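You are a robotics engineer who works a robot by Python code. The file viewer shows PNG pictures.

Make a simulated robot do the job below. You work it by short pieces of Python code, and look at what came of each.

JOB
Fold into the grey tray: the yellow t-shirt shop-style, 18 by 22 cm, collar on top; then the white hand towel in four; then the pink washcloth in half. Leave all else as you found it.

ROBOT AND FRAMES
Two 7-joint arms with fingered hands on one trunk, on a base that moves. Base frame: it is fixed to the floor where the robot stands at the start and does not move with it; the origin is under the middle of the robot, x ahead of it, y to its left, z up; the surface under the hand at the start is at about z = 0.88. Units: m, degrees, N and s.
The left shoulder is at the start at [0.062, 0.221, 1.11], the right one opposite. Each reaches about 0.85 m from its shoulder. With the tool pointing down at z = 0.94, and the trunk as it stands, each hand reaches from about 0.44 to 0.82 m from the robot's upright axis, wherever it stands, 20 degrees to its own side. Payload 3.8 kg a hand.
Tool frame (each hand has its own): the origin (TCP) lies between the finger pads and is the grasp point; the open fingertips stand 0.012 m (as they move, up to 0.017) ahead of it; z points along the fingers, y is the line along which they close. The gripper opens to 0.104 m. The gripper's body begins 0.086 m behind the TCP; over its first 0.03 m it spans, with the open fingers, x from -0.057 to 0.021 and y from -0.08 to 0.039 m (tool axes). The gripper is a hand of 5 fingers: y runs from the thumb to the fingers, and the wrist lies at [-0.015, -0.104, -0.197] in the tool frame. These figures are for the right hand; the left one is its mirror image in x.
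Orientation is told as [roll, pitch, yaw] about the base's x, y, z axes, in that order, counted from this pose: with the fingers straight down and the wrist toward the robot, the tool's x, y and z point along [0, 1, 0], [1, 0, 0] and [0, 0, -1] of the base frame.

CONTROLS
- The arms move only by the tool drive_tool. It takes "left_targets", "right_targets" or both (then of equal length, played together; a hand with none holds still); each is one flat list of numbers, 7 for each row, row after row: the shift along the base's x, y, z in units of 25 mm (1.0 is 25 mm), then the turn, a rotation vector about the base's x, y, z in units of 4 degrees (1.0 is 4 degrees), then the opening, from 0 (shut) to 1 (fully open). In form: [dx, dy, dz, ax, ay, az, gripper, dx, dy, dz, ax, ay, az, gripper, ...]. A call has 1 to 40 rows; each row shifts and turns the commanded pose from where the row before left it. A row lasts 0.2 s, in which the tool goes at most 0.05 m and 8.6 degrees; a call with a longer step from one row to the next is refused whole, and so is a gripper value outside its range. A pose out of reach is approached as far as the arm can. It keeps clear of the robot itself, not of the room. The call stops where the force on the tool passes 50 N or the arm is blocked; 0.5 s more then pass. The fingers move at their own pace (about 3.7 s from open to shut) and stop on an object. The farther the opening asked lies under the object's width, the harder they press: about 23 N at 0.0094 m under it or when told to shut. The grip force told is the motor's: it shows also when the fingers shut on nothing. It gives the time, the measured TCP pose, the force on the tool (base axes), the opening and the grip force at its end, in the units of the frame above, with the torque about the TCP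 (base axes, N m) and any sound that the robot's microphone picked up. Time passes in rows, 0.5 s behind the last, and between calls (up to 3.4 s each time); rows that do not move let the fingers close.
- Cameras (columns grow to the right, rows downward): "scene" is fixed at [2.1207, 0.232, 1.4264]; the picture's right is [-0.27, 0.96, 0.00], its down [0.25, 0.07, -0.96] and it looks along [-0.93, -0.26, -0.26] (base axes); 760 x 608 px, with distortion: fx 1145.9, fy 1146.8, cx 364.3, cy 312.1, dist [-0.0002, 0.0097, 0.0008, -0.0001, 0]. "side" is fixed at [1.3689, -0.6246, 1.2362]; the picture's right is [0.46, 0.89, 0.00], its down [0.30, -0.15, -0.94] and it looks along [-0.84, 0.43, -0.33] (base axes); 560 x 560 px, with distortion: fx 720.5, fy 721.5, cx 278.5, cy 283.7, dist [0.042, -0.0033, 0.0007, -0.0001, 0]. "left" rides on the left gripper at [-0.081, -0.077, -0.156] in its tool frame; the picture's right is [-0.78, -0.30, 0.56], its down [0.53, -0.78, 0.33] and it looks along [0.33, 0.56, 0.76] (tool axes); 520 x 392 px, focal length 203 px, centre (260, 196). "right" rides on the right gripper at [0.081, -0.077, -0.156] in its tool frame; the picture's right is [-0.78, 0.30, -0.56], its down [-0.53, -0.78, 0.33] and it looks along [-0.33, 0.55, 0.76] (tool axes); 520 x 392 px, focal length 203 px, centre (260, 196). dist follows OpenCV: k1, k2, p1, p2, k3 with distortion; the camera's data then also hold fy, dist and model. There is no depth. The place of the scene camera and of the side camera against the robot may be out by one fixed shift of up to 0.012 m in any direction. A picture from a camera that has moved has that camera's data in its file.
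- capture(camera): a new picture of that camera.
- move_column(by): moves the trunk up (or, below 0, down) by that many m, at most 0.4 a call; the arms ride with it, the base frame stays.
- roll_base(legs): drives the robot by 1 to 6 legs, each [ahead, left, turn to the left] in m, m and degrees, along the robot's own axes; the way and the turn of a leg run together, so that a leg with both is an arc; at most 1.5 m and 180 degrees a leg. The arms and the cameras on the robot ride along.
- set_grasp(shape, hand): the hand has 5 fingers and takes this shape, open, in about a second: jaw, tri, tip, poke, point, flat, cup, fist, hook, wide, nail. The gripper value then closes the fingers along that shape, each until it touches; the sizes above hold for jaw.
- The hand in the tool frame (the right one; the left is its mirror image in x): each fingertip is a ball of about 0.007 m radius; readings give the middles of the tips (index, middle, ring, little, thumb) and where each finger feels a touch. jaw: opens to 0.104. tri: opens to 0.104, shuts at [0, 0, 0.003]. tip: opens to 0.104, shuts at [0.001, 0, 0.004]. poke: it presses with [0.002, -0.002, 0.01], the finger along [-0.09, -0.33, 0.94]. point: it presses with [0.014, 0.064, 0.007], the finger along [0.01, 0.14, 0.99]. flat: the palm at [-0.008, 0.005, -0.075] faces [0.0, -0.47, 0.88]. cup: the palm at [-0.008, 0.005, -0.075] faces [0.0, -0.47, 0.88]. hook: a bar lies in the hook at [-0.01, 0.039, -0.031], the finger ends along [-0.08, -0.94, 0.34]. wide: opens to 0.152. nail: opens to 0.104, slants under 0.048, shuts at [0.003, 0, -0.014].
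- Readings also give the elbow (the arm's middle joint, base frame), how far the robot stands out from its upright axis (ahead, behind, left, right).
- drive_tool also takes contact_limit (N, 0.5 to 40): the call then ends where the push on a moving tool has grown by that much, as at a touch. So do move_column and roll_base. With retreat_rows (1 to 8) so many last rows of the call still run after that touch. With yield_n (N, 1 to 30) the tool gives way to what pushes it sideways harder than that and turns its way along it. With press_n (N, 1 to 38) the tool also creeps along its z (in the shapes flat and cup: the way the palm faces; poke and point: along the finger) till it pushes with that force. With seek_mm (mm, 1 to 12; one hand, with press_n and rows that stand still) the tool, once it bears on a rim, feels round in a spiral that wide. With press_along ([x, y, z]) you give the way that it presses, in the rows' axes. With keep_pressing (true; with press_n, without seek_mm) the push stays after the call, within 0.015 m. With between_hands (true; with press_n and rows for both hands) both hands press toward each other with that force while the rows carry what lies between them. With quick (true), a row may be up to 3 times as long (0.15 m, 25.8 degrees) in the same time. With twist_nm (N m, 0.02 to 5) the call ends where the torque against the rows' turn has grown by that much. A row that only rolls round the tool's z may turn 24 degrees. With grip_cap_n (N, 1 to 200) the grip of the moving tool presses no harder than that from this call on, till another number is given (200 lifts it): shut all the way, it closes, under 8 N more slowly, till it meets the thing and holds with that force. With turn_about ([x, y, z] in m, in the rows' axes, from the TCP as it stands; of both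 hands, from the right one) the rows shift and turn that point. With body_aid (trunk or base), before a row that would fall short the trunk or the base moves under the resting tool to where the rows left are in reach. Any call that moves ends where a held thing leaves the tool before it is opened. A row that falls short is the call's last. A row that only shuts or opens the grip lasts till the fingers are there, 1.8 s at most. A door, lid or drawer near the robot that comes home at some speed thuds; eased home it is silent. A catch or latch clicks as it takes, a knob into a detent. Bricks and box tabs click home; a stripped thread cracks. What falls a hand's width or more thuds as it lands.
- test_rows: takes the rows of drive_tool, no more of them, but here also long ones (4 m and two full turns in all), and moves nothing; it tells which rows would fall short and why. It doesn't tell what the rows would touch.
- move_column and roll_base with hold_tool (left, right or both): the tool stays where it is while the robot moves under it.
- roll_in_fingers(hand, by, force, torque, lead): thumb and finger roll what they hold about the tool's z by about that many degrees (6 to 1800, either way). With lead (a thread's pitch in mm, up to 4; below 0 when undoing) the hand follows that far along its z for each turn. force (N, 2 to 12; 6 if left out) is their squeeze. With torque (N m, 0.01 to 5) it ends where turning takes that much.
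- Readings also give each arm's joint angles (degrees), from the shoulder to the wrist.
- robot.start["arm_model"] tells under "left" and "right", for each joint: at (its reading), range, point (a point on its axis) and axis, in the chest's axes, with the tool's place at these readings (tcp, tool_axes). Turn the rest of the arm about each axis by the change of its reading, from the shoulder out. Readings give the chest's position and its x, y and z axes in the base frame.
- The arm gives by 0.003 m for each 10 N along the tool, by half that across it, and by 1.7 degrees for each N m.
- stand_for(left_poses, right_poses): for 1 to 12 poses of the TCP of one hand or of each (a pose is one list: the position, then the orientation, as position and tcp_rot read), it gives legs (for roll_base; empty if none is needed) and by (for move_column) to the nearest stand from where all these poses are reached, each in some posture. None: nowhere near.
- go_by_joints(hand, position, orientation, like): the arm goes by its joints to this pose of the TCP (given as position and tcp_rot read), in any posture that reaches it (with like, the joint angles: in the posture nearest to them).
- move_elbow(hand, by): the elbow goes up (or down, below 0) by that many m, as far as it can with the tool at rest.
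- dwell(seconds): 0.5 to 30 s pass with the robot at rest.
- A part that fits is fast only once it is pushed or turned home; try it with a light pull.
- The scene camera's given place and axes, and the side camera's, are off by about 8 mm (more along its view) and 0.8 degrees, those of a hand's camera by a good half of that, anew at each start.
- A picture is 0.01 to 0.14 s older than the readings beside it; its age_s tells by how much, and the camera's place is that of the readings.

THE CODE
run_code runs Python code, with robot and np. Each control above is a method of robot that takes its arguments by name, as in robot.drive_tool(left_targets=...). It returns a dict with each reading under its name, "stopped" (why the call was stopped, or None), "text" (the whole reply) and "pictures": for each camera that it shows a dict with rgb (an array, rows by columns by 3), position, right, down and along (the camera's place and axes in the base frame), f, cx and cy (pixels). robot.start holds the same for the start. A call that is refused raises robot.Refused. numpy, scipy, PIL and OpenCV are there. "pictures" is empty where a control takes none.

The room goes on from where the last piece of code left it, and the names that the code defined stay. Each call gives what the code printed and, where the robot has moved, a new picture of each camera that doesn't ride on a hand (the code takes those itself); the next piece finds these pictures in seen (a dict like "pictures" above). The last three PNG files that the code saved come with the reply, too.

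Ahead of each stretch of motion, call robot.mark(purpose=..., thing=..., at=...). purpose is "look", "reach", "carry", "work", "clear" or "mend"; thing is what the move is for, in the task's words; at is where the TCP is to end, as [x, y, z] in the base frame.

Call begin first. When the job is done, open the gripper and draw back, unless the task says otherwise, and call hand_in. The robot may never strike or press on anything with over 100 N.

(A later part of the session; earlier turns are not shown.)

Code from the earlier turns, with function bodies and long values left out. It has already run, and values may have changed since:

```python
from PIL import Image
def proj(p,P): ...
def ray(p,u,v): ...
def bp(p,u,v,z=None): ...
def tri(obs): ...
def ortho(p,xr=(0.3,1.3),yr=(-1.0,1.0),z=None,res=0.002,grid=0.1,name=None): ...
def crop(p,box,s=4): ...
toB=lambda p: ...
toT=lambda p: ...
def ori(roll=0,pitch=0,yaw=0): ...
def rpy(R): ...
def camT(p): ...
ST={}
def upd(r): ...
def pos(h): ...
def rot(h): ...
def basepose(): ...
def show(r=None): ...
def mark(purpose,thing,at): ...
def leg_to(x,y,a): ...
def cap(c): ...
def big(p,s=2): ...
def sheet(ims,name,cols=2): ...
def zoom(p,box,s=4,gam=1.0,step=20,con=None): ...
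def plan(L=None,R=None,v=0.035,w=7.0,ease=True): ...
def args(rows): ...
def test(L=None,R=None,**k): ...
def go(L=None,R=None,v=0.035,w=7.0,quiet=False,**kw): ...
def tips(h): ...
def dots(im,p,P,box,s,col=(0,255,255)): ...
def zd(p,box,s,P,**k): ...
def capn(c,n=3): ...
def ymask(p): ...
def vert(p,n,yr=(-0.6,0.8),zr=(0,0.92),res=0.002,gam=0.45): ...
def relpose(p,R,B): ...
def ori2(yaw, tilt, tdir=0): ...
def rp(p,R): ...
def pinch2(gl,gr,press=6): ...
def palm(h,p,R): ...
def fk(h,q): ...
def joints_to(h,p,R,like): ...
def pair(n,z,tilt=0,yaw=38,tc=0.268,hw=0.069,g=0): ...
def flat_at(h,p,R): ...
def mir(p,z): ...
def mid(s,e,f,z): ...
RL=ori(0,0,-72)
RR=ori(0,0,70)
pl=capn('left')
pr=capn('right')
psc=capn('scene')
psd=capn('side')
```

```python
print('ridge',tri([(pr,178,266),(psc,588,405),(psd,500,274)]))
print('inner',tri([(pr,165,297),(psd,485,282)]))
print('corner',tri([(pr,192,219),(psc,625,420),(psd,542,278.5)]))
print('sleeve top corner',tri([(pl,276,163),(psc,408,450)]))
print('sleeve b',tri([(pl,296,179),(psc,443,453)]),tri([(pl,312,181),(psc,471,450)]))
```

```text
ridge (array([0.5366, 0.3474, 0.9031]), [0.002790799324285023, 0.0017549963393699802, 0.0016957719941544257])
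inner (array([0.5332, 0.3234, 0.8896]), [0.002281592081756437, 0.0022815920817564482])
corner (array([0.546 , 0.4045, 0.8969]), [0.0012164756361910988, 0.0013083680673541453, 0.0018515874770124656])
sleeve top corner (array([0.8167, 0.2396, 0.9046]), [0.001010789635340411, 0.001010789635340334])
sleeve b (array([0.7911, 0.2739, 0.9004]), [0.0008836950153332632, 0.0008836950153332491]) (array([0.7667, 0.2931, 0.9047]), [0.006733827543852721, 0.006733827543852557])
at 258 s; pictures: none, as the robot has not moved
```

```python
RR=ori(0,0,80); g=np.array([0.551,0.346,0.898])
test(R=[(g+[0,0,0.03],RR,0.27),(g,RR,0.27),(g+[0,-0.065,0.03],RR,0)])
mark('mend','yellow t-shirt',g)
r=go(R=[(g+[0,0,0.03],RR,0.27),(g,RR,0.27,2),(g,RR,0.27,1)],v=0.03)
pr=capn('right'); zoom(pr,(120,120,330,330),4).save('c.png'); print(tips('right').round(3))
```

```text
6 rows: every row is in reach
right fingertips at the last pose, as now bent (base frame): [[0.62, 0.089, 0.924], [0.634, 0.081, 0.924], [0.649, 0.073, 0.928], [0.663, 0.067, 0.94], [0.604, 0.051, 0.925]]
t 259.3 stopped None base [ 0.176  0.266 -0.2  ] chest [0.201 0.27  1.119]
left [0.806  0.3599 0.9752] [  0.2  -0.2 -72.3] F [-0.3 -0.4  0.7] w 0.0269 g 0.0 q [104.2, 32.8, -85.8, 66.9, 114.0, -67.8, -41.2] elb [0.5  0.62 1.13]
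right [0.5513 0.3459 0.8984] [ 0.1 -0.1 79.8] F [ 0.  -0.3  0.9] w 0.0269 g 0.1 q [97.2, 32.9, -89.9, 119.9, 81.6, -53.2, 8.8] elb [ 0.5  -0.09  1.1 ]
["right joints allow a turn about the tool's z of: [150.0, -180.0]", 'stops so far: 1']
[[0.549 0.368 0.894]
 [0.566 0.364 0.894]
 [0.581 0.362 0.898]
 [0.598 0.361 0.91 ]
 [0.547 0.324 0.895]]
at 259 s; pictures: scene, side, c.png
```

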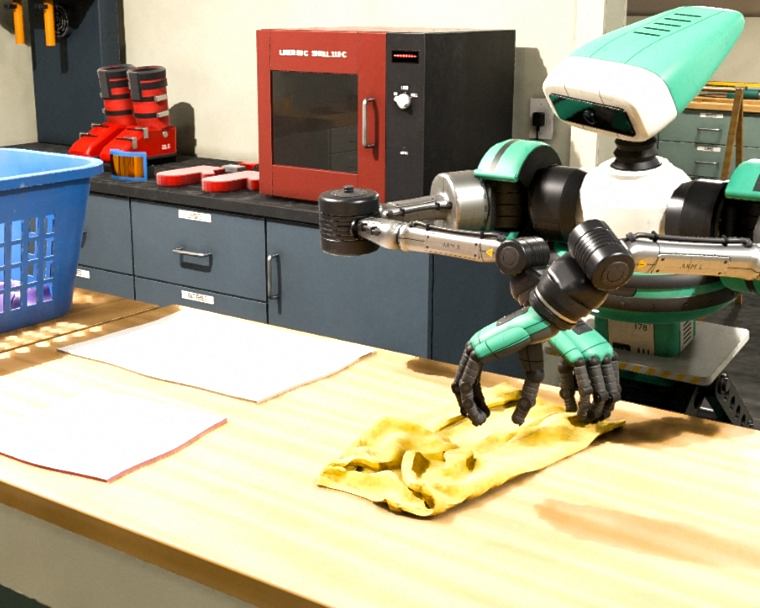

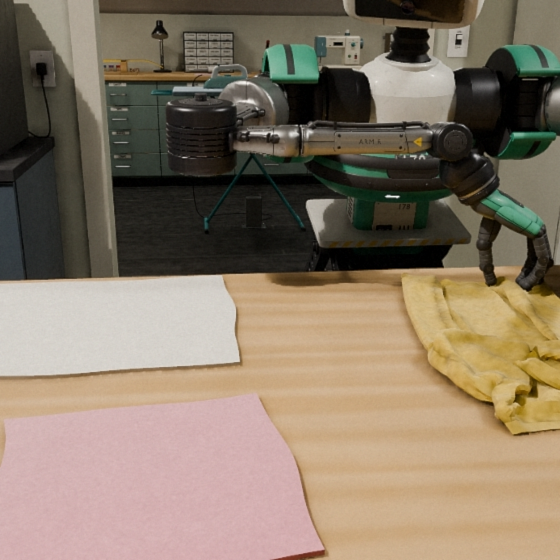

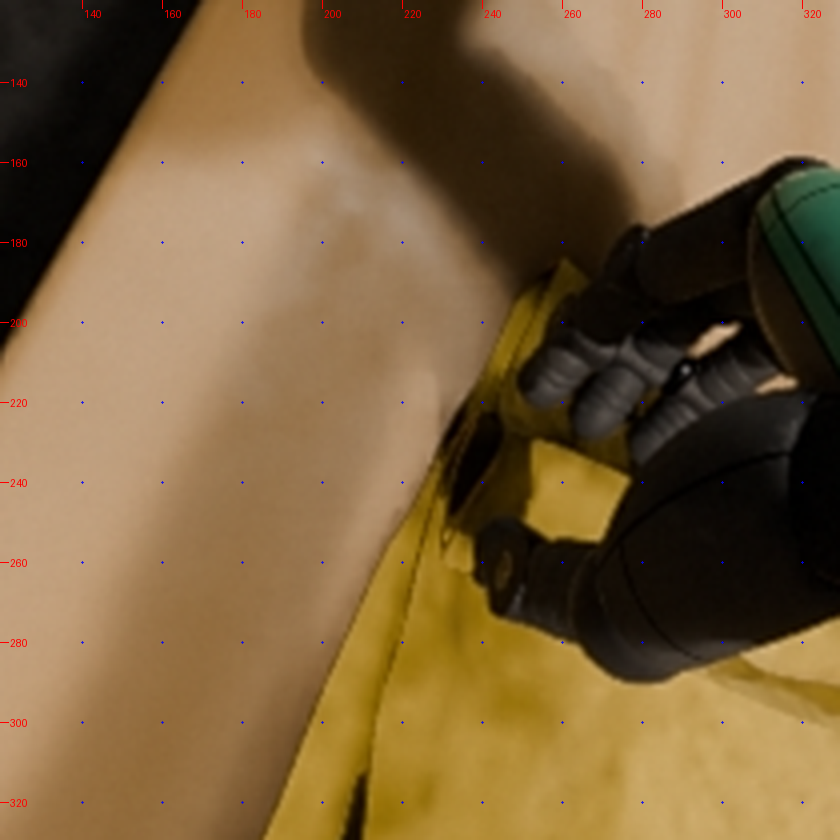

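```python
r=go(R=[(g+[0,0,0.001],RR,0.15,2),(g+[0,0,0.005],RR,0.12,2),(None,None,0.0,1),(None,None,0.0,2)],quiet=True)
print(ST['right_width'],ST['right_grasp_force'])
r=go(R=[(g+[0,-0.005,0.035],RR,0,3)])
pr=capn('right'); psd=capn('side'); psc=capn('scene'); pl=capn('left')
sheet([zoom(pr,(120,120,330,330),4,gam=0.7),zoom(psd,(450,230,560,340),7),zoom(psc,(520,360,660,470),6,gam=1.6),Image.fromarray(pl['rgb'])],'c.png')
```

```text
['left_mean force: [-0.06, -0.28, 0.81]', 'right_mean force: [0.28, -0.24, 0.18]', "right joints allow a turn about the tool's z of: [180.0, -180.0]", 'stops so far: 1']
0.0084 22.7
t 262.6 stopped None base [ 0.176  0.266 -0.2  ] chest [0.201 0.27  1.119]
left [0.806 0.36  0.975] [  0.2  -0.2 -72.3] F [ 0.2 -0.2  0.8] w 0.0269 g 0.0 q [104.2, 32.8, -85.8, 66.9, 114.0, -67.8, -41.2] elb [0.5  0.62 1.13]
right [0.5505 0.3403 0.9329] [-0.2  0.2 80.3] F [ 0.4 -0.2  0.2] w 0.0056 g 23.3 q [99.9, 33.7, -86.2, 120.6, 86.6, -56.8, 7.7] elb [ 0.5  -0.09  1.11]
["right joints allow a turn about the tool's z of: [160.0, -180.0]", 'stops so far: 1']
at 263 s; pictures: scene, side, c.png
```

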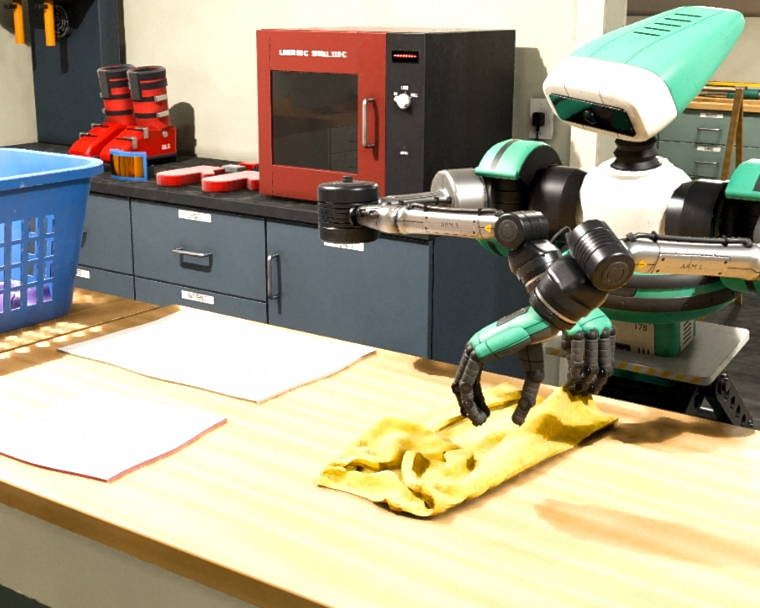

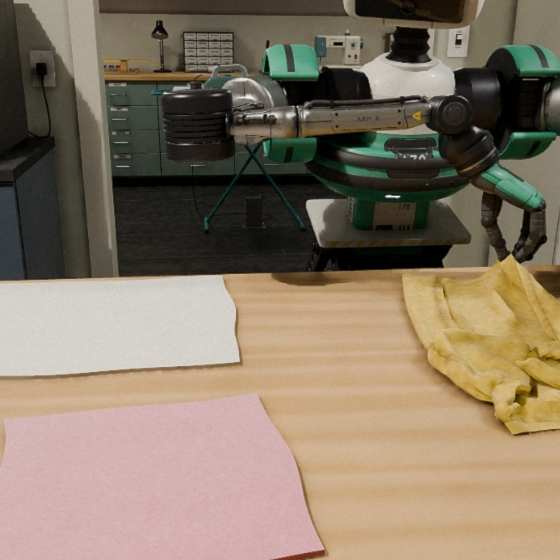

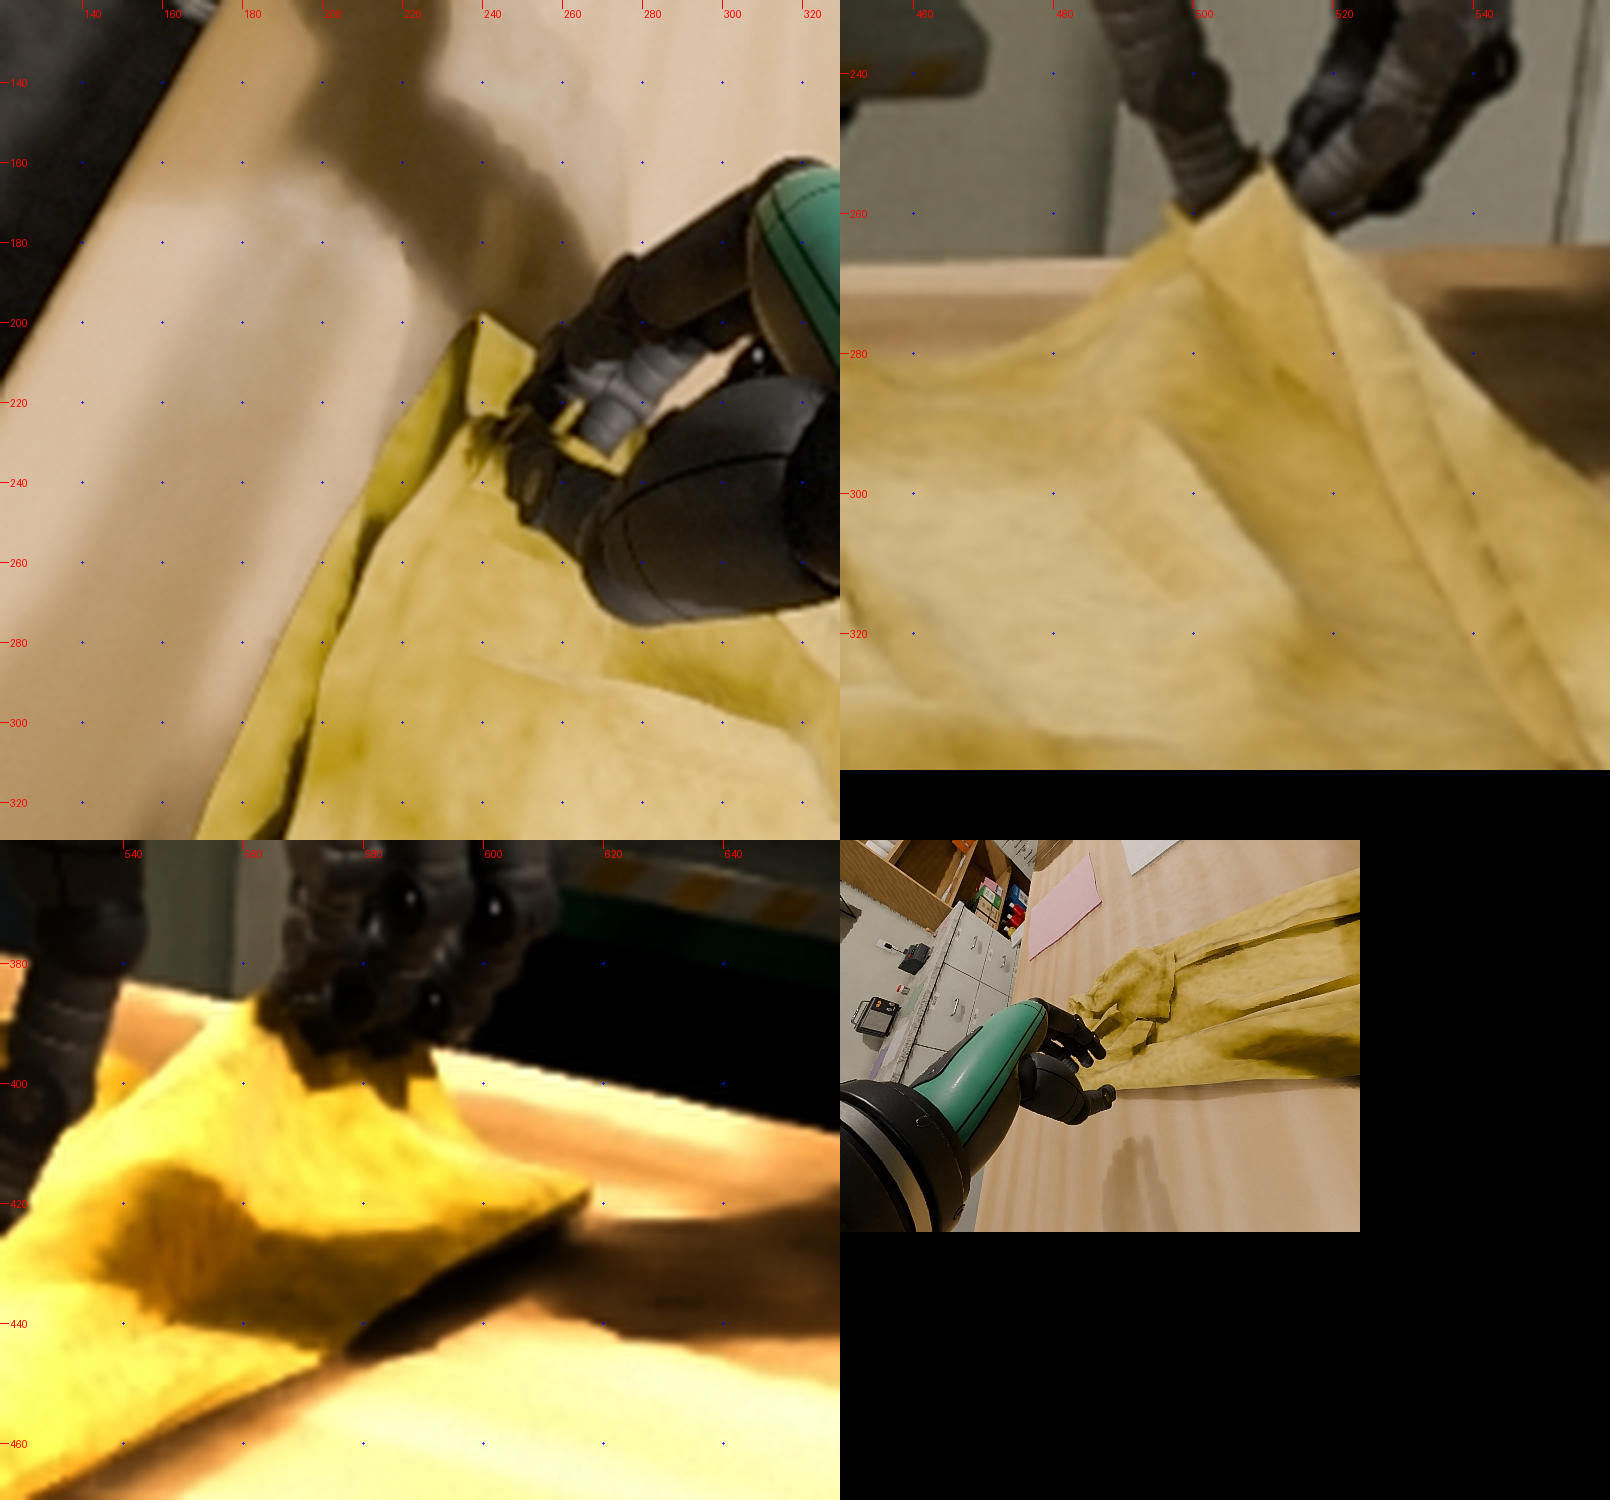

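```python
RL=ori(0,0,-75); gl=np.array([0.803,0.303,0.902])
mark('mend','yellow t-shirt',gl)
r=go(L=[(gl+[0,0,0.03],RL,0.3),(gl,RL,0.3,2),(gl,RL,0.3,1)],v=0.03,quiet=True)
q0=capn('left')
r=go(L=[(gl+[0,0,0.001],RL,0.16,2),(gl+[0,0,0.005],RL,0.12,2),(None,None,0.0,1),(None,None,0.0,2)],quiet=True)
print(ST['left_width'],ST['left_grasp_force'])
r=go(L=[(gl+[0,-0.005,0.033],RL,0,3)])
pl=capn('left'); psd=capn('side'); psc=capn('scene')
sheet([zoom(q0,(180,120,400,340),3.5,gam=0.7),zoom(pl,(180,120,400,340),3.5,gam=0.7),zoom(psd,(400,300,560,450),5),zoom(psc,(310,380,560,530),4,gam=1.6)],'c.png')
```

```text
["left joints allow a turn about the tool's z of: [30.0, -160.0]", 'stops so far: 1']
['left_mean force: [0.16, -0.29, 0.75]', 'right_mean force: [0.39, -0.06, 0.12]', "left joints allow a turn about the tool's z of: [30.0, -160.0]", 'stops so far: 1']
0.0053 23.0
t 267.7 stopped None base [ 0.176  0.266 -0.2  ] chest [0.201 0.27  1.12 ]
left [0.8039 0.2978 0.9342] [  0.3  -0.2 -74.6] F [ 0.5 -0.1  0.1] w 0.0038 g 23.1 q [100.5, 25.2, -86.7, 64.5, 111.4, -63.1, -40.2] elb [0.52 0.59 1.12]
right [0.5505 0.3404 0.9332] [-0.2  0.3 80.3] F [0.3 0.  0.1] w 0.0049 g 23.5 q [99.8, 33.7, -86.2, 120.5, 86.6, -56.7, 7.6] elb [ 0.5  -0.09  1.11]
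["left joints allow a turn about the tool's z of: [30.0, -160.0]", 'stops so far: 1']
at 268 s; pictures: scene, side, c.png
```

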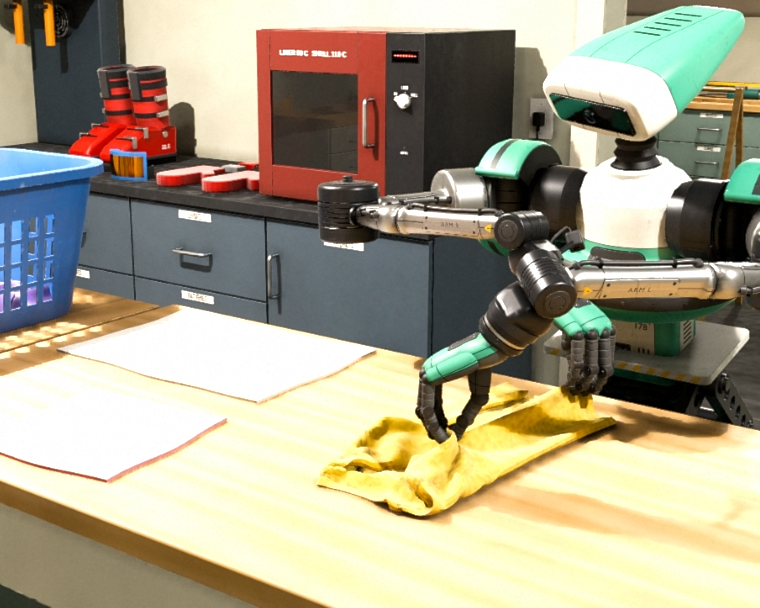

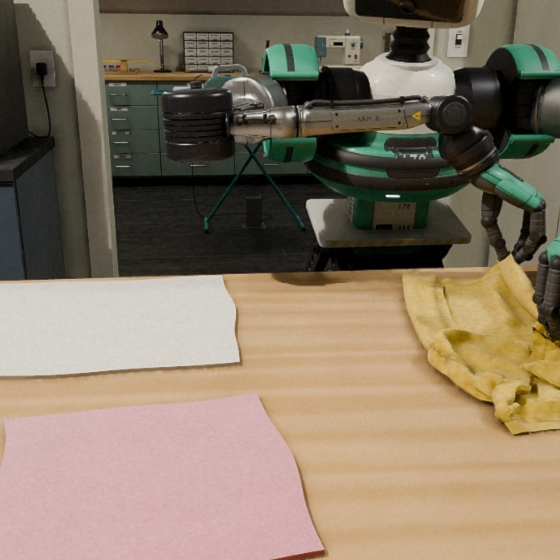

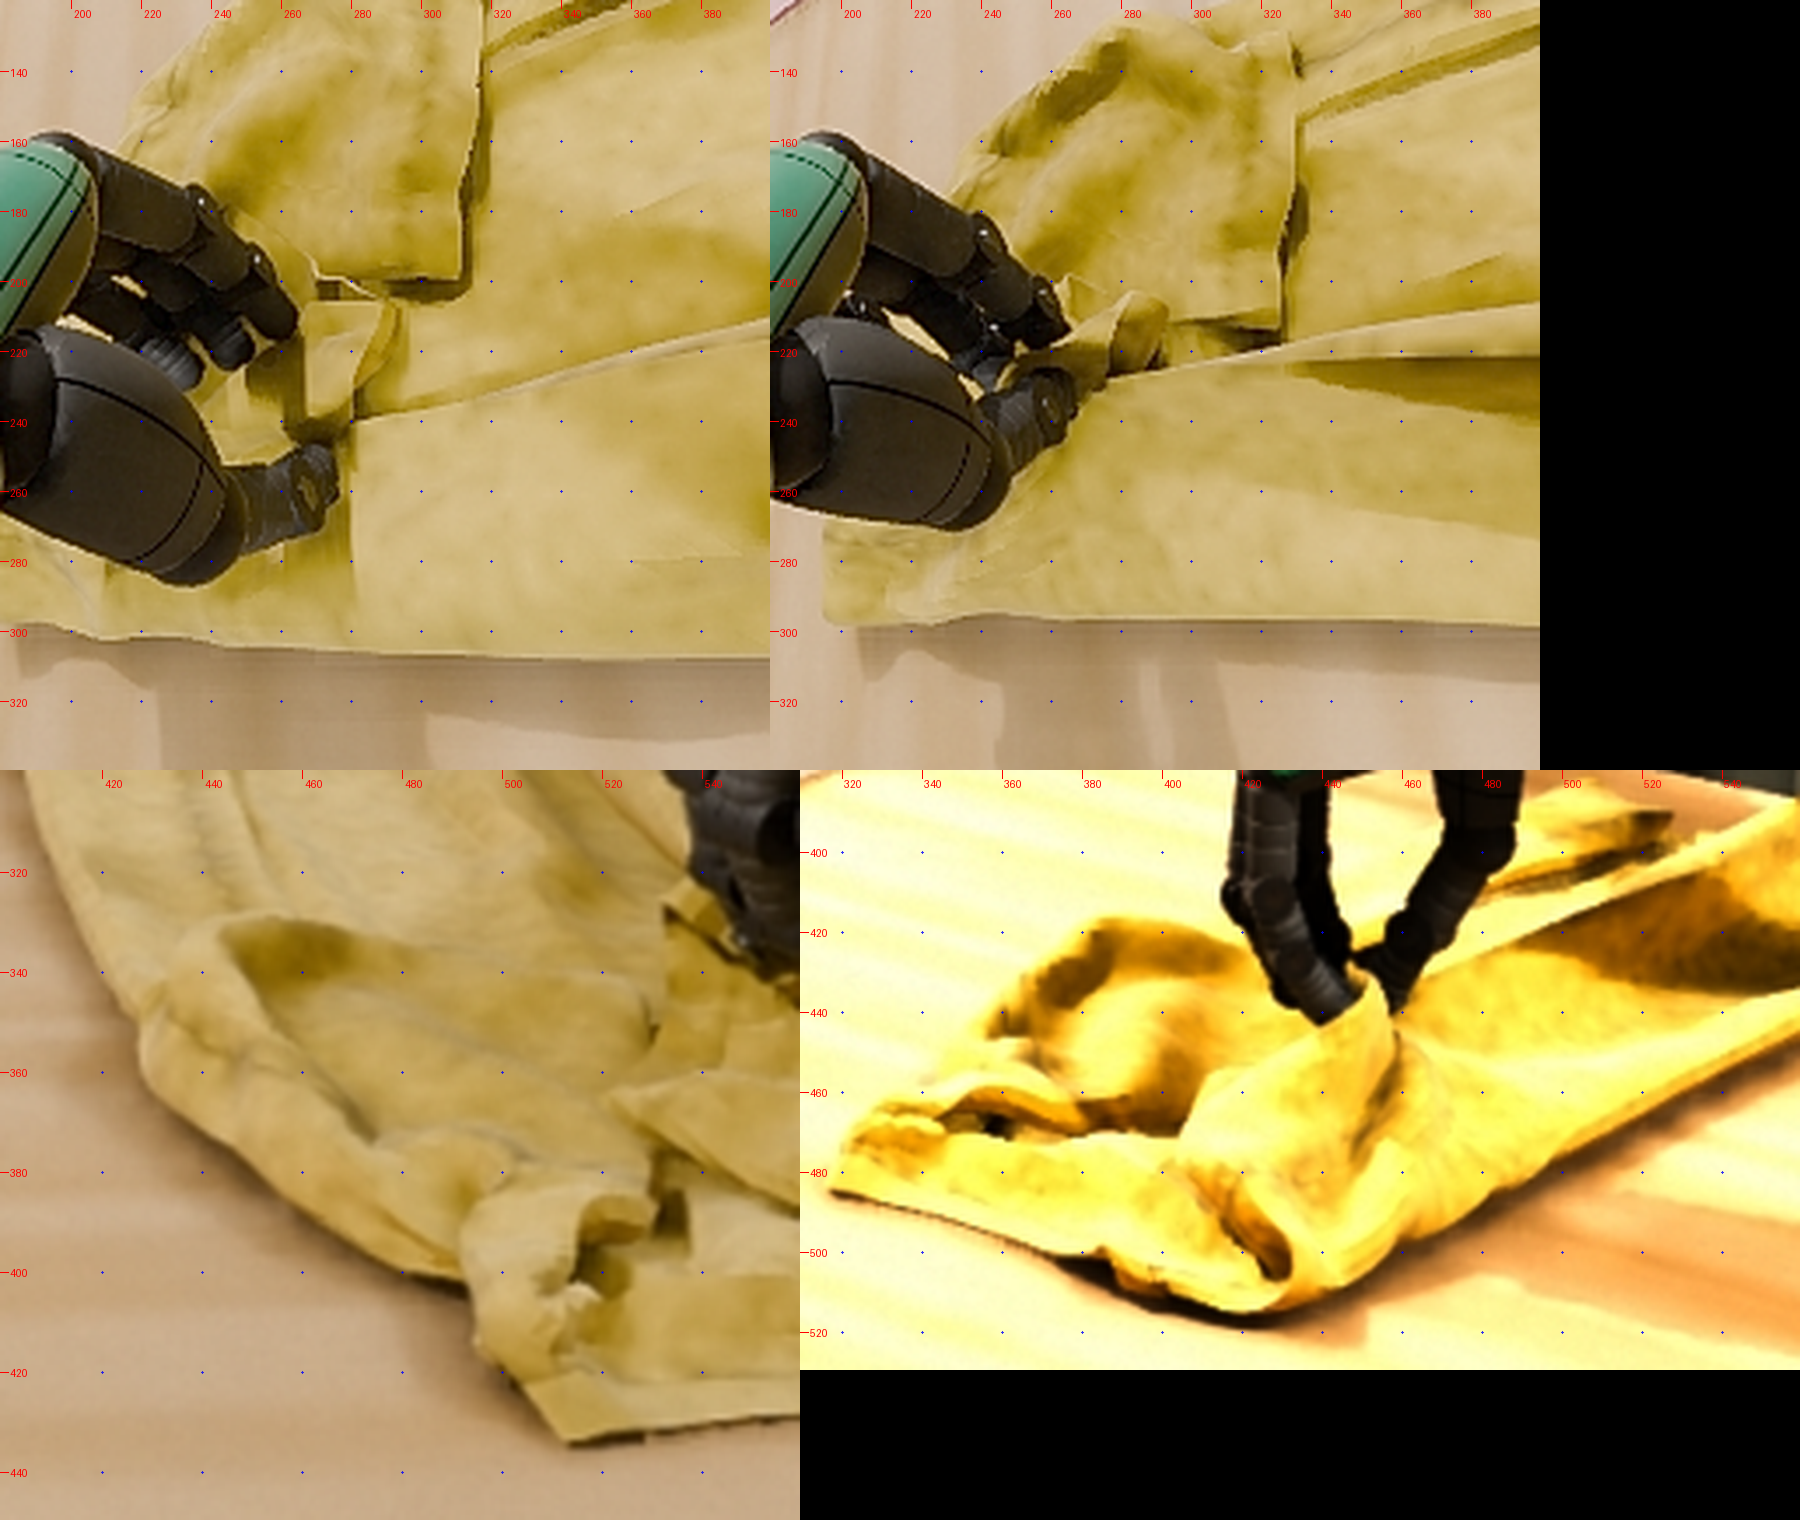

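```python
tl=np.array([0.796,0.238,0.908]); tr=np.array([0.544,0.290,0.904])
mark('mend','yellow t-shirt',tl)
r=go(L=[(tl+[0,0.004,0.018],RL,0,5),(tl,RL,0,2)],R=[(tr+[0,0.004,0.02],RR,0,5),(tr,RR,0,2)])
pl=capn('left'); pr=capn('right'); psc=capn('scene'); psd=capn('side')
sheet([ortho(pl,(0.45,0.97),(0.1,0.45),z=0.888,res=0.0006,grid=0.05),ortho(pr,(0.45,0.97),(0.1,0.45),z=0.888,res=0.0006,grid=0.05),ortho(psc,(0.45,0.97),(0.1,0.45),z=0.885,res=0.0006,grid=0.05)],'c.png',cols=3)
```

```text
t 269.7 stopped None base [ 0.176  0.266 -0.2  ] chest [0.201 0.27  1.119]
left [0.796  0.2377 0.9087] [ -0.2  -0.2 -75. ] F [-0.1 -0.1  1. ] w 0.0035 g 22.7 q [99.1, 17.7, -88.7, 61.7, 109.9, -59.0, -36.8] elb [0.53 0.55 1.11]
right [0.5439 0.2898 0.9041] [-0.  -0.2 80.3] F [ 0.6 -0.4  1.2] w 0.0049 g 23.1 q [96.7, 44.9, -88.3, 127.3, 85.9, -53.7, 2.3] elb [ 0.47 -0.14  1.1 ]
["left joints allow a turn about the tool's z of: [30.0, -140.0]", "right joints allow a turn about the tool's z of: [150.0, -180.0]", 'stops so far: 1']
at 270 s; pictures: scene, side, c.png
```

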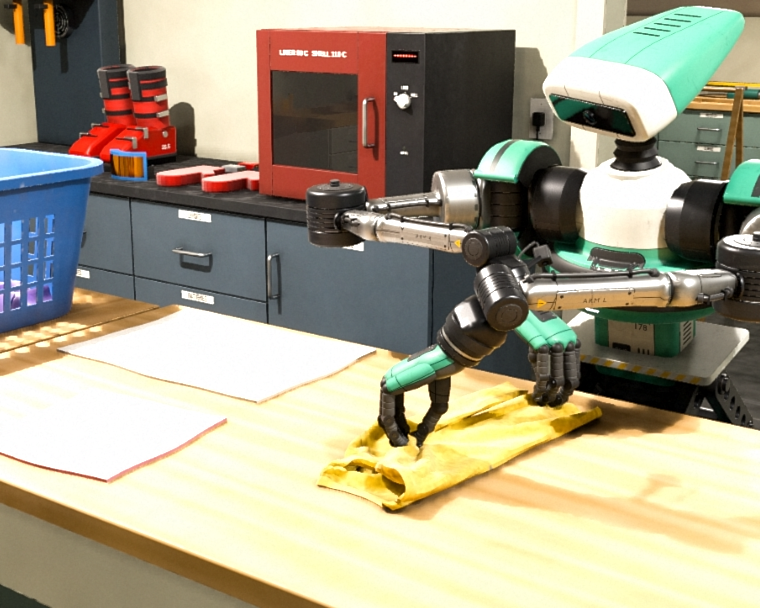

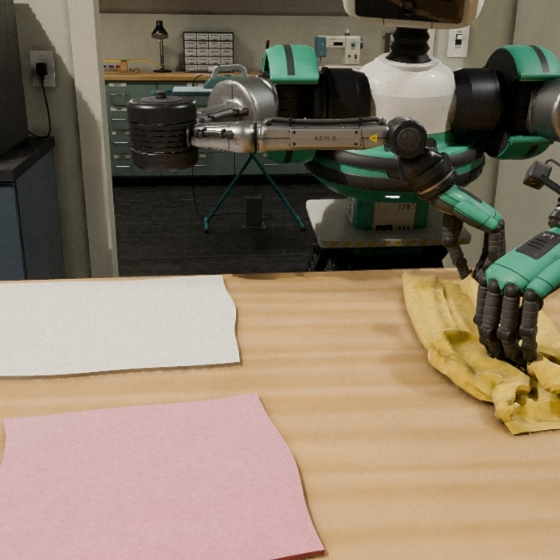

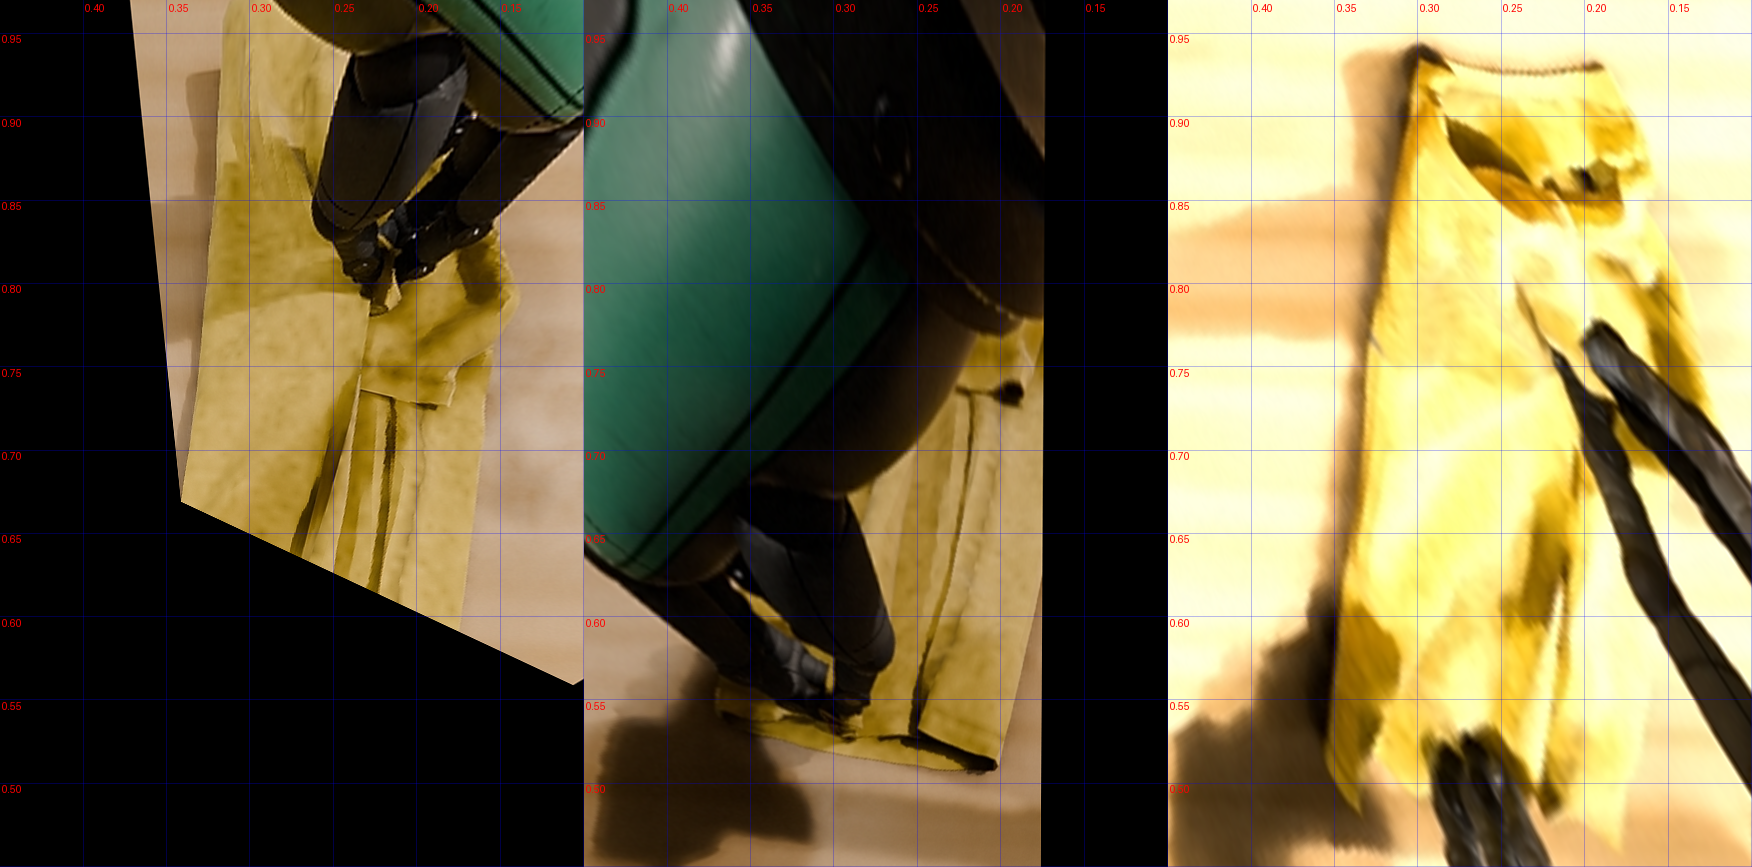

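```python
mark('clear','yellow t-shirt',tl+[0,0,0.08])
r=go(L=[(None,None,0.33,1),(None,None,0.33,1),(tl+[0,0,0.08],RL,0.33)],R=[(None,None,0.33,1),(None,None,0.33,1),(tr+[0,0,0.08],RR,0.33)],v=0.03)
pl=capn('left'); pr=capn('right'); psc=capn('scene'); psd=capn('side')
sheet([ortho(pl,(0.45,0.97),(0.1,0.45),z=0.888,res=0.0006,grid=0.05),ortho(pr,(0.45,0.97),(0.1,0.45),z=0.888,res=0.0006,grid=0.05),ortho(psc,(0.45,0.97),(0.1,0.45),z=0.885,res=0.0006,grid=0.05),zoom(psc,(300,370,640,530),3,gam=2)],'c.png',cols=3)
```

```text
t 271.8 stopped None base [ 0.176  0.266 -0.2  ] chest [0.201 0.27  1.12 ]
left [0.7951 0.2382 0.988 ] [  0.1   0.4 -75.1] F [ 0.2 -0.2  0.1] w 0.0357 g 0.0 q [106.0, 16.5, -86.4, 59.8, 111.9, -66.1, -34.5] elb [0.53 0.55 1.14]
right [0.5441 0.2903 0.984 ] [ 0.  -0.2 79.9] F [ 0.4 -0.1  0.4] w 0.0336 g 0.0 q [102.9, 44.0, -80.0, 125.8, 96.7, -61.2, 2.9] elb [ 0.47 -0.13  1.13]
["left joints allow a turn about the tool's z of: [30.0, -140.0]", "right joints allow a turn about the tool's z of: [190.0, -180.0]", 'stops so far: 1']
at 272 s; pictures: scene, side, c.png
```

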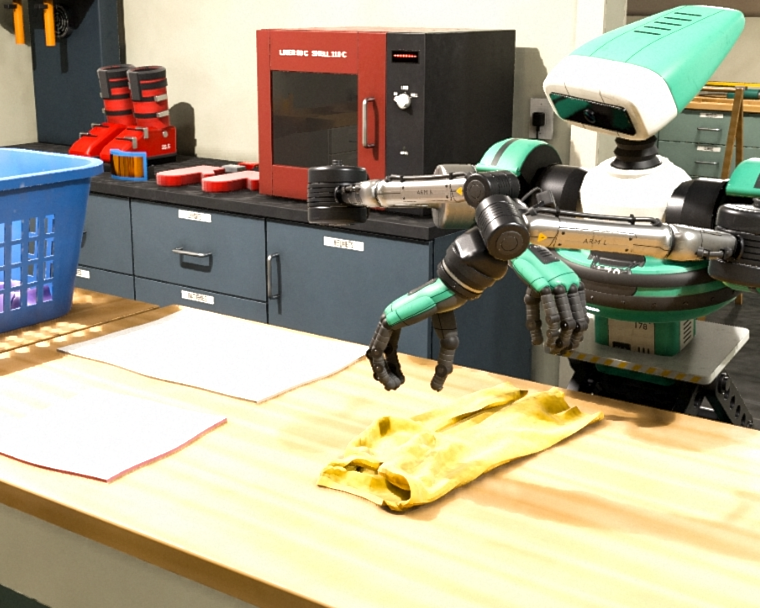

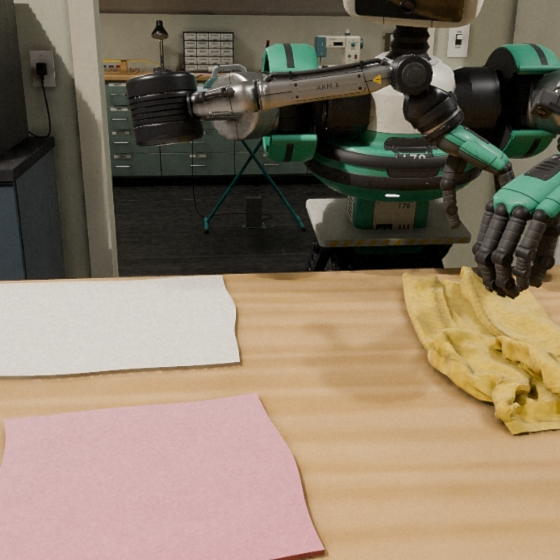

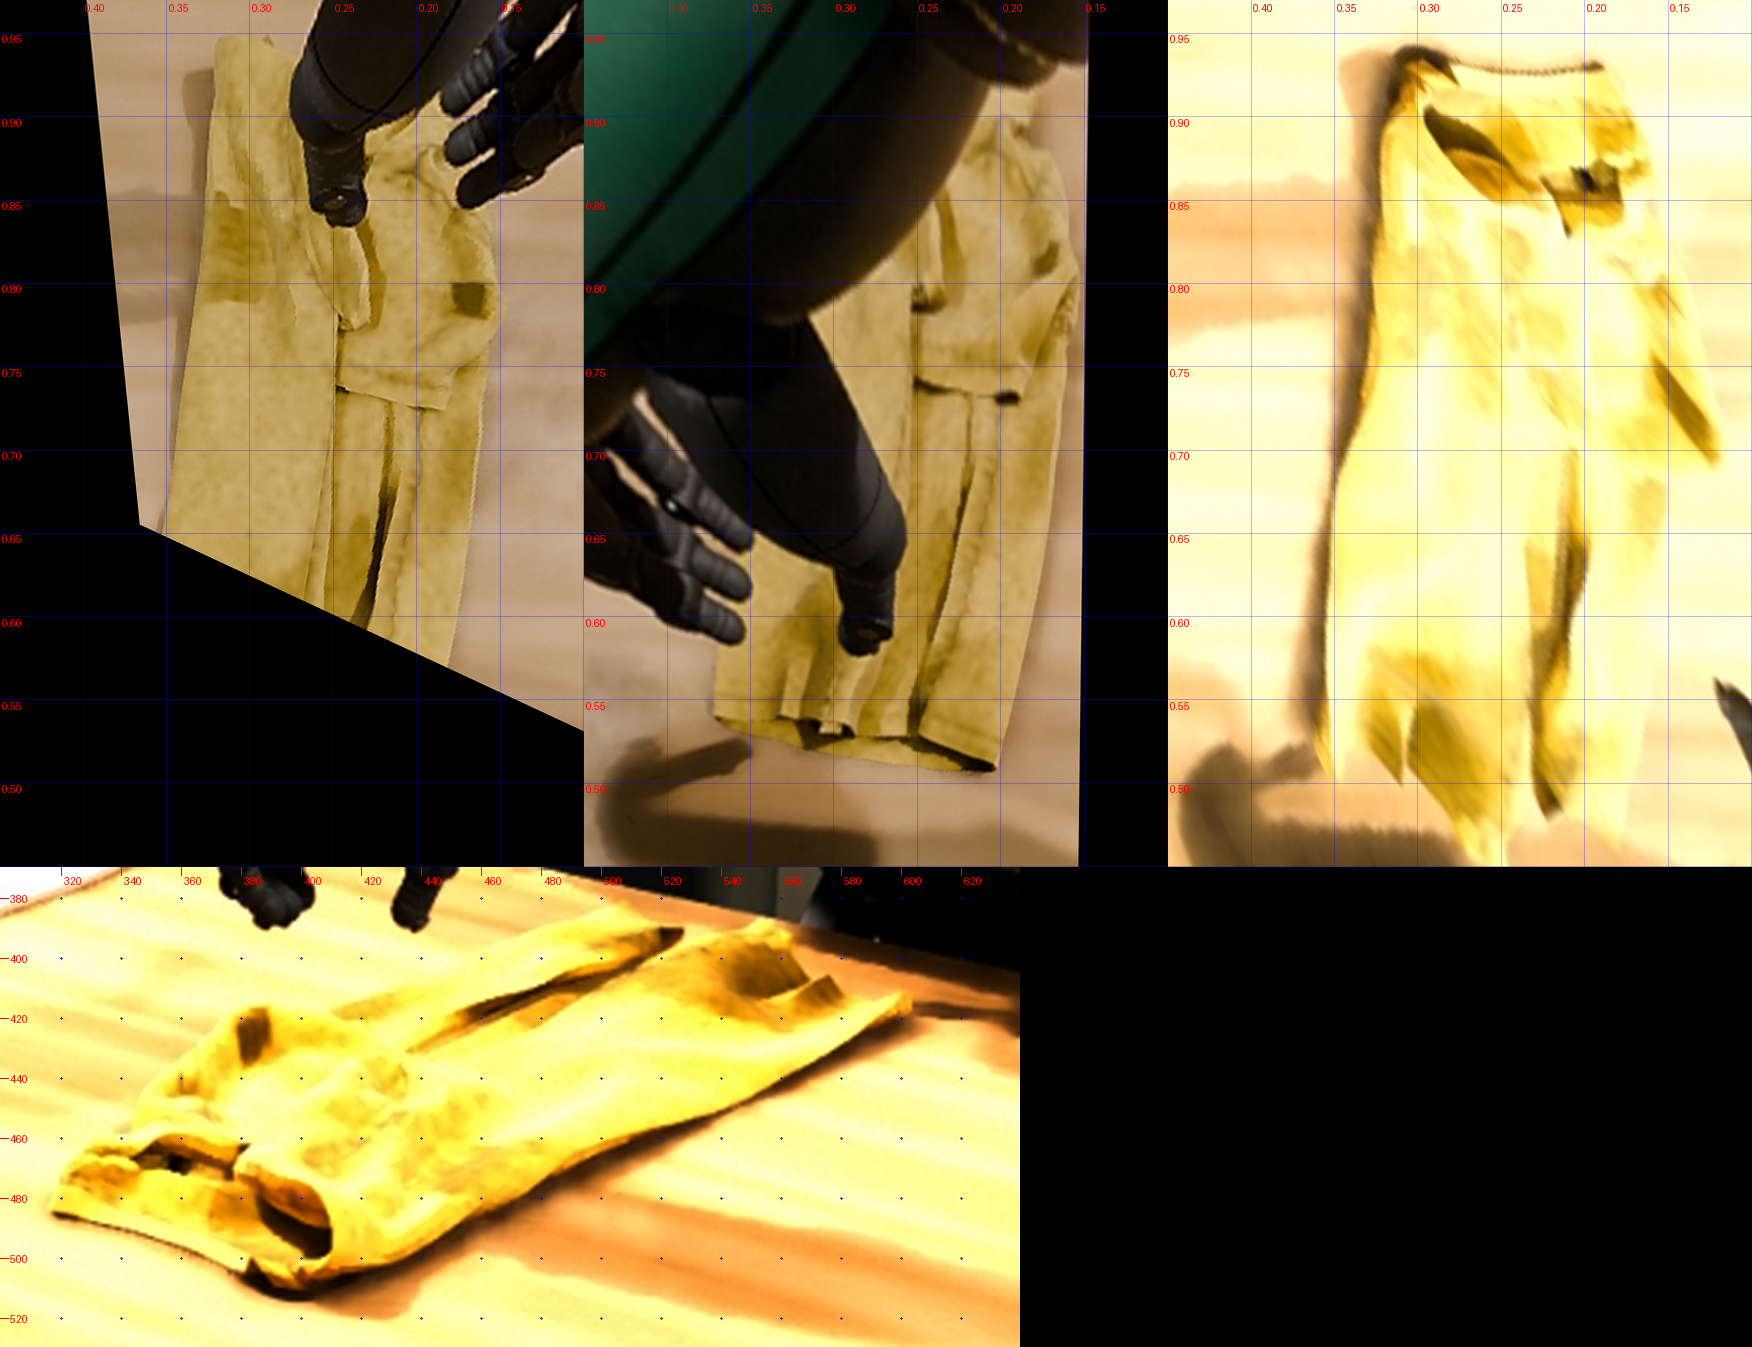

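```python
hl=np.array([0.549,0.354,0.90]); hr=np.array([0.5236,0.2133,0.90]); RL=ori(0,0,-47); RR=ori(0,0,29)
el=np.array([0.892,0.314,0.925]); er=np.array([0.882,0.173,0.925])
test(L=[(hl+[0,0,0.05],RL,0.3),(hl,RL,0.3),(mid(hl,el,0.15,1.0),ori(0,0,-44),0),(mid(hl,el,0.5,1.05),ori(0,0,-40),0),(mid(hl,el,0.85,1.0),ori(0,0,-37),0),(el,ori(0,0,-36),0),(el+[0.025,0,-0.02],ori(0,0,-36),0)],
     R=[(hr+[0,0,0.05],RR,0.3),(hr,RR,0.3),(mid(hr,er,0.15,1.0),ori(0,0,30),0),(mid(hr,er,0.5,1.05),ori(0,0,31),0),(mid(hr,er,0.85,1.0),ori(0,0,32),0),(er,ori(0,0,32),0),(er+[0.025,0,-0.02],ori(0,0,32),0)])
```

```text
26 rows: right hand would fall short: row 7, 8, 10 (row 7: joint 4 at its end (1 is at the shoulder); short by 0.012 m and 6.0 degrees; another posture of the arm reaches the last pose; with body_aid the robot looks for a place from which the rows are in reach)
left fingertips at the last pose, as now bent (base frame): [[0.978, -0.052, 0.901], [0.992, -0.042, 0.901], [1.007, -0.034, 0.905], [1.02, -0.027, 0.918], [0.956, -0.008, 0.902]]
right fingertips at the last pose, as now bent (base frame): [[0.932, -0.146, 0.901], [0.935, -0.163, 0.901], [0.94, -0.179, 0.905], [0.944, -0.192, 0.917], [0.884, -0.162, 0.902]]
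at 272 s; pictures: scene, side
```

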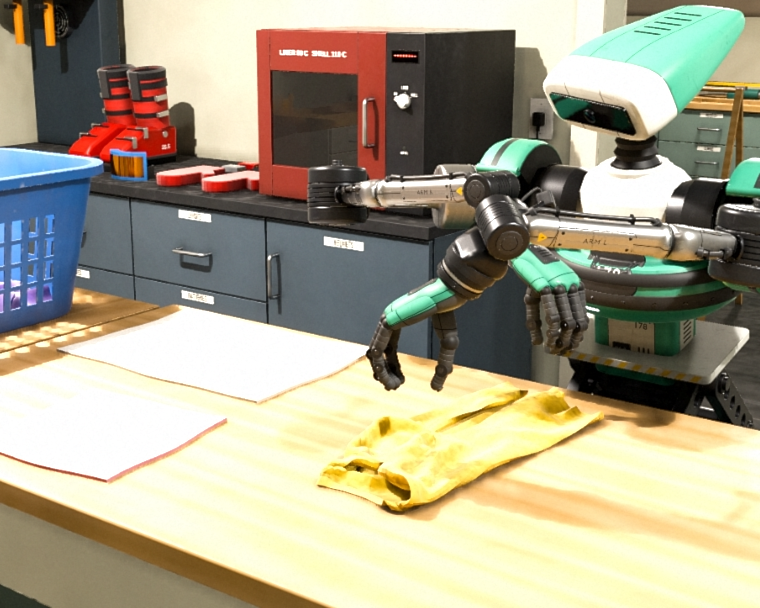

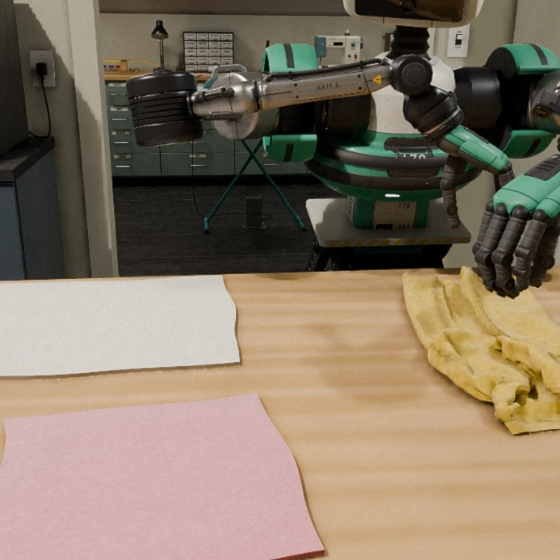

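```python
for yr in (42,48):
  RR=ori(0,0,yr)
  test(L=[((0.70,0.36,0.99),ori(0,0,-58),0.3),(hl+[0,0,0.05],RL,0.3),(hl,RL,0.3),(mid(hl,el,0.15,1.0),ori(0,0,-44),0),(mid(hl,el,0.5,1.05),ori(0,0,-40),0),(mid(hl,el,0.85,1.0),ori(0,0,-37),0),(el,ori(0,0,-36),0),(el+[0.025,0,-0.02],ori(0,0,-36),0)],
     R=[((0.535,0.215,0.97),ori(0,0,58),0.3),(hr+[0,0,0.05],RR,0.3),(hr,RR,0.3),(mid(hr,er,0.15,1.0),RR,0),(mid(hr,er,0.5,1.05),ori(0,0,40),0),(mid(hr,er,0.85,1.0),ori(0,0,37),0),(er,ori(0,0,36),0),(er+[0.025,0,-0.02],ori(0,0,36),0)])
```

```text
28 rows: right hand would fall short: row 9, 10, 12 (row 9: joint 4 at its end (1 is at the shoulder); short by 0.004 m and 2.0 degrees; another posture of the arm reaches the last pose; with body_aid the robot looks for a place from which the rows are in reach)
left fingertips at the last pose, as now bent (base frame): [[0.978, -0.052, 0.901], [0.992, -0.043, 0.901], [1.007, -0.034, 0.905], [1.02, -0.027, 0.918], [0.956, -0.008, 0.902]]
right fingertips at the last pose, as now bent (base frame): [[0.931, -0.145, 0.901], [0.936, -0.161, 0.901], [0.941, -0.177, 0.905], [0.947, -0.19, 0.917], [0.884, -0.164, 0.902]]
28 rows: right hand would fall short: row 9, 10 (row 9: joint 4 at its end (1 is at the shoulder); short by 0.004 m and 1.0 degrees; another posture of the arm reaches the last pose; with body_aid the robot looks for a place from which the rows are in reach)
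left fingertips at the last pose, as now bent (base frame): [[0.978, -0.052, 0.901], [0.992, -0.043, 0.901], [1.007, -0.034, 0.905], [1.02, -0.027, 0.918], [0.956, -0.008, 0.902]]
right fingertips at the last pose, as now bent (base frame): [[0.931, -0.145, 0.901], [0.936, -0.161, 0.901], [0.941, -0.177, 0.905], [0.947, -0.19, 0.917], [0.884, -0.164, 0.902]]
at 272 s; pictures: scene, side
```

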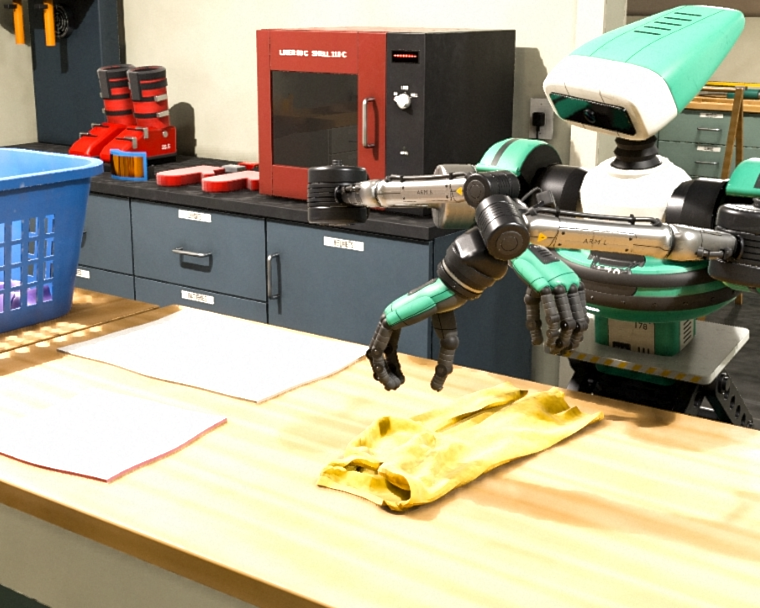

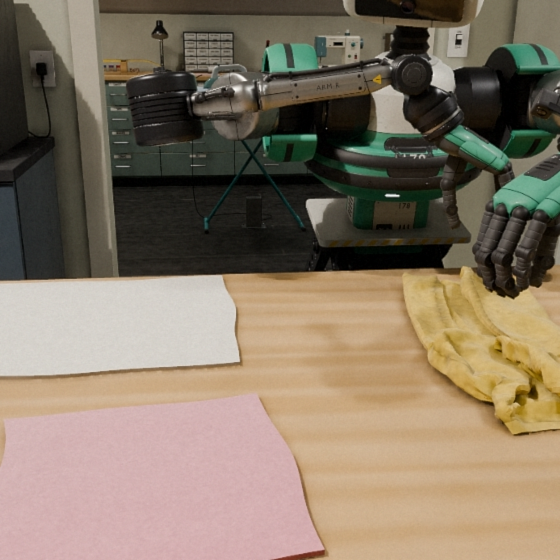

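```python
mark('reach','yellow t-shirt',hl)
upd(robot.roll_base(legs=[leg_to(0.13,0.262,0.0)]))
RR=ori(0,0,33)
r=go(L=[((0.68,0.355,0.99),ori(0,0,-58),0.3),(hl+[0,0,0.05],RL,0.3)],R=[((0.515,0.215,0.97),ori(0,0,52),0.3),(hr+[0,0,0.05],RR,0.3)],v=0.04)
pl=capn('left'); pr=capn('right')
def tipdots(h,p,R,g):
    w=0.0075+0.052*g; sx=1 if h=='right' else -1
    T=np.array([[0.006*sx,w,0.003],[-0.011*sx,w,0.004],[-0.028*sx,w,0],[0,-w,0.002]]); P=np.array(p)+T@R.T; P[:,2]=0.888; return P
P=np.vstack([tipdots('left',hl,RL,0.3),tipdots('right',hr,RR,0.3)])
sheet([zd(pl,(200,100,440,340),4,P),zd(pr,(80,100,320,340),4,P)],'c.png')
```

```text
t 276.3 stopped None base [0.133 0.264 0.3  ] chest [0.156 0.267 1.119]
left [0.5482 0.3537 0.951 ] [  0.2   0.  -46.8] F [-0.1 -0.8  0.7] w 0.0329 g 0.1 q [112.7, 63.9, -95.3, 134.0, 81.3, -56.8, 27.9] elb [0.35 0.74 1.14]
right [0.5221 0.2132 0.9511] [ 0.1  0.  32.8] F [ 0.2 -0.2  0.3] w 0.0301 g 0.0 q [106.7, 56.0, -88.0, 140.2, 67.7, -69.7, 56.7] elb [ 0.38 -0.18  1.13]
["left joints allow a turn about the tool's z of: [200.0, -170.0]", "right joints allow a turn about the tool's z of: [160.0, -220.0]", 'stops so far: 1']
at 276 s; pictures: scene, side, c.png
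```

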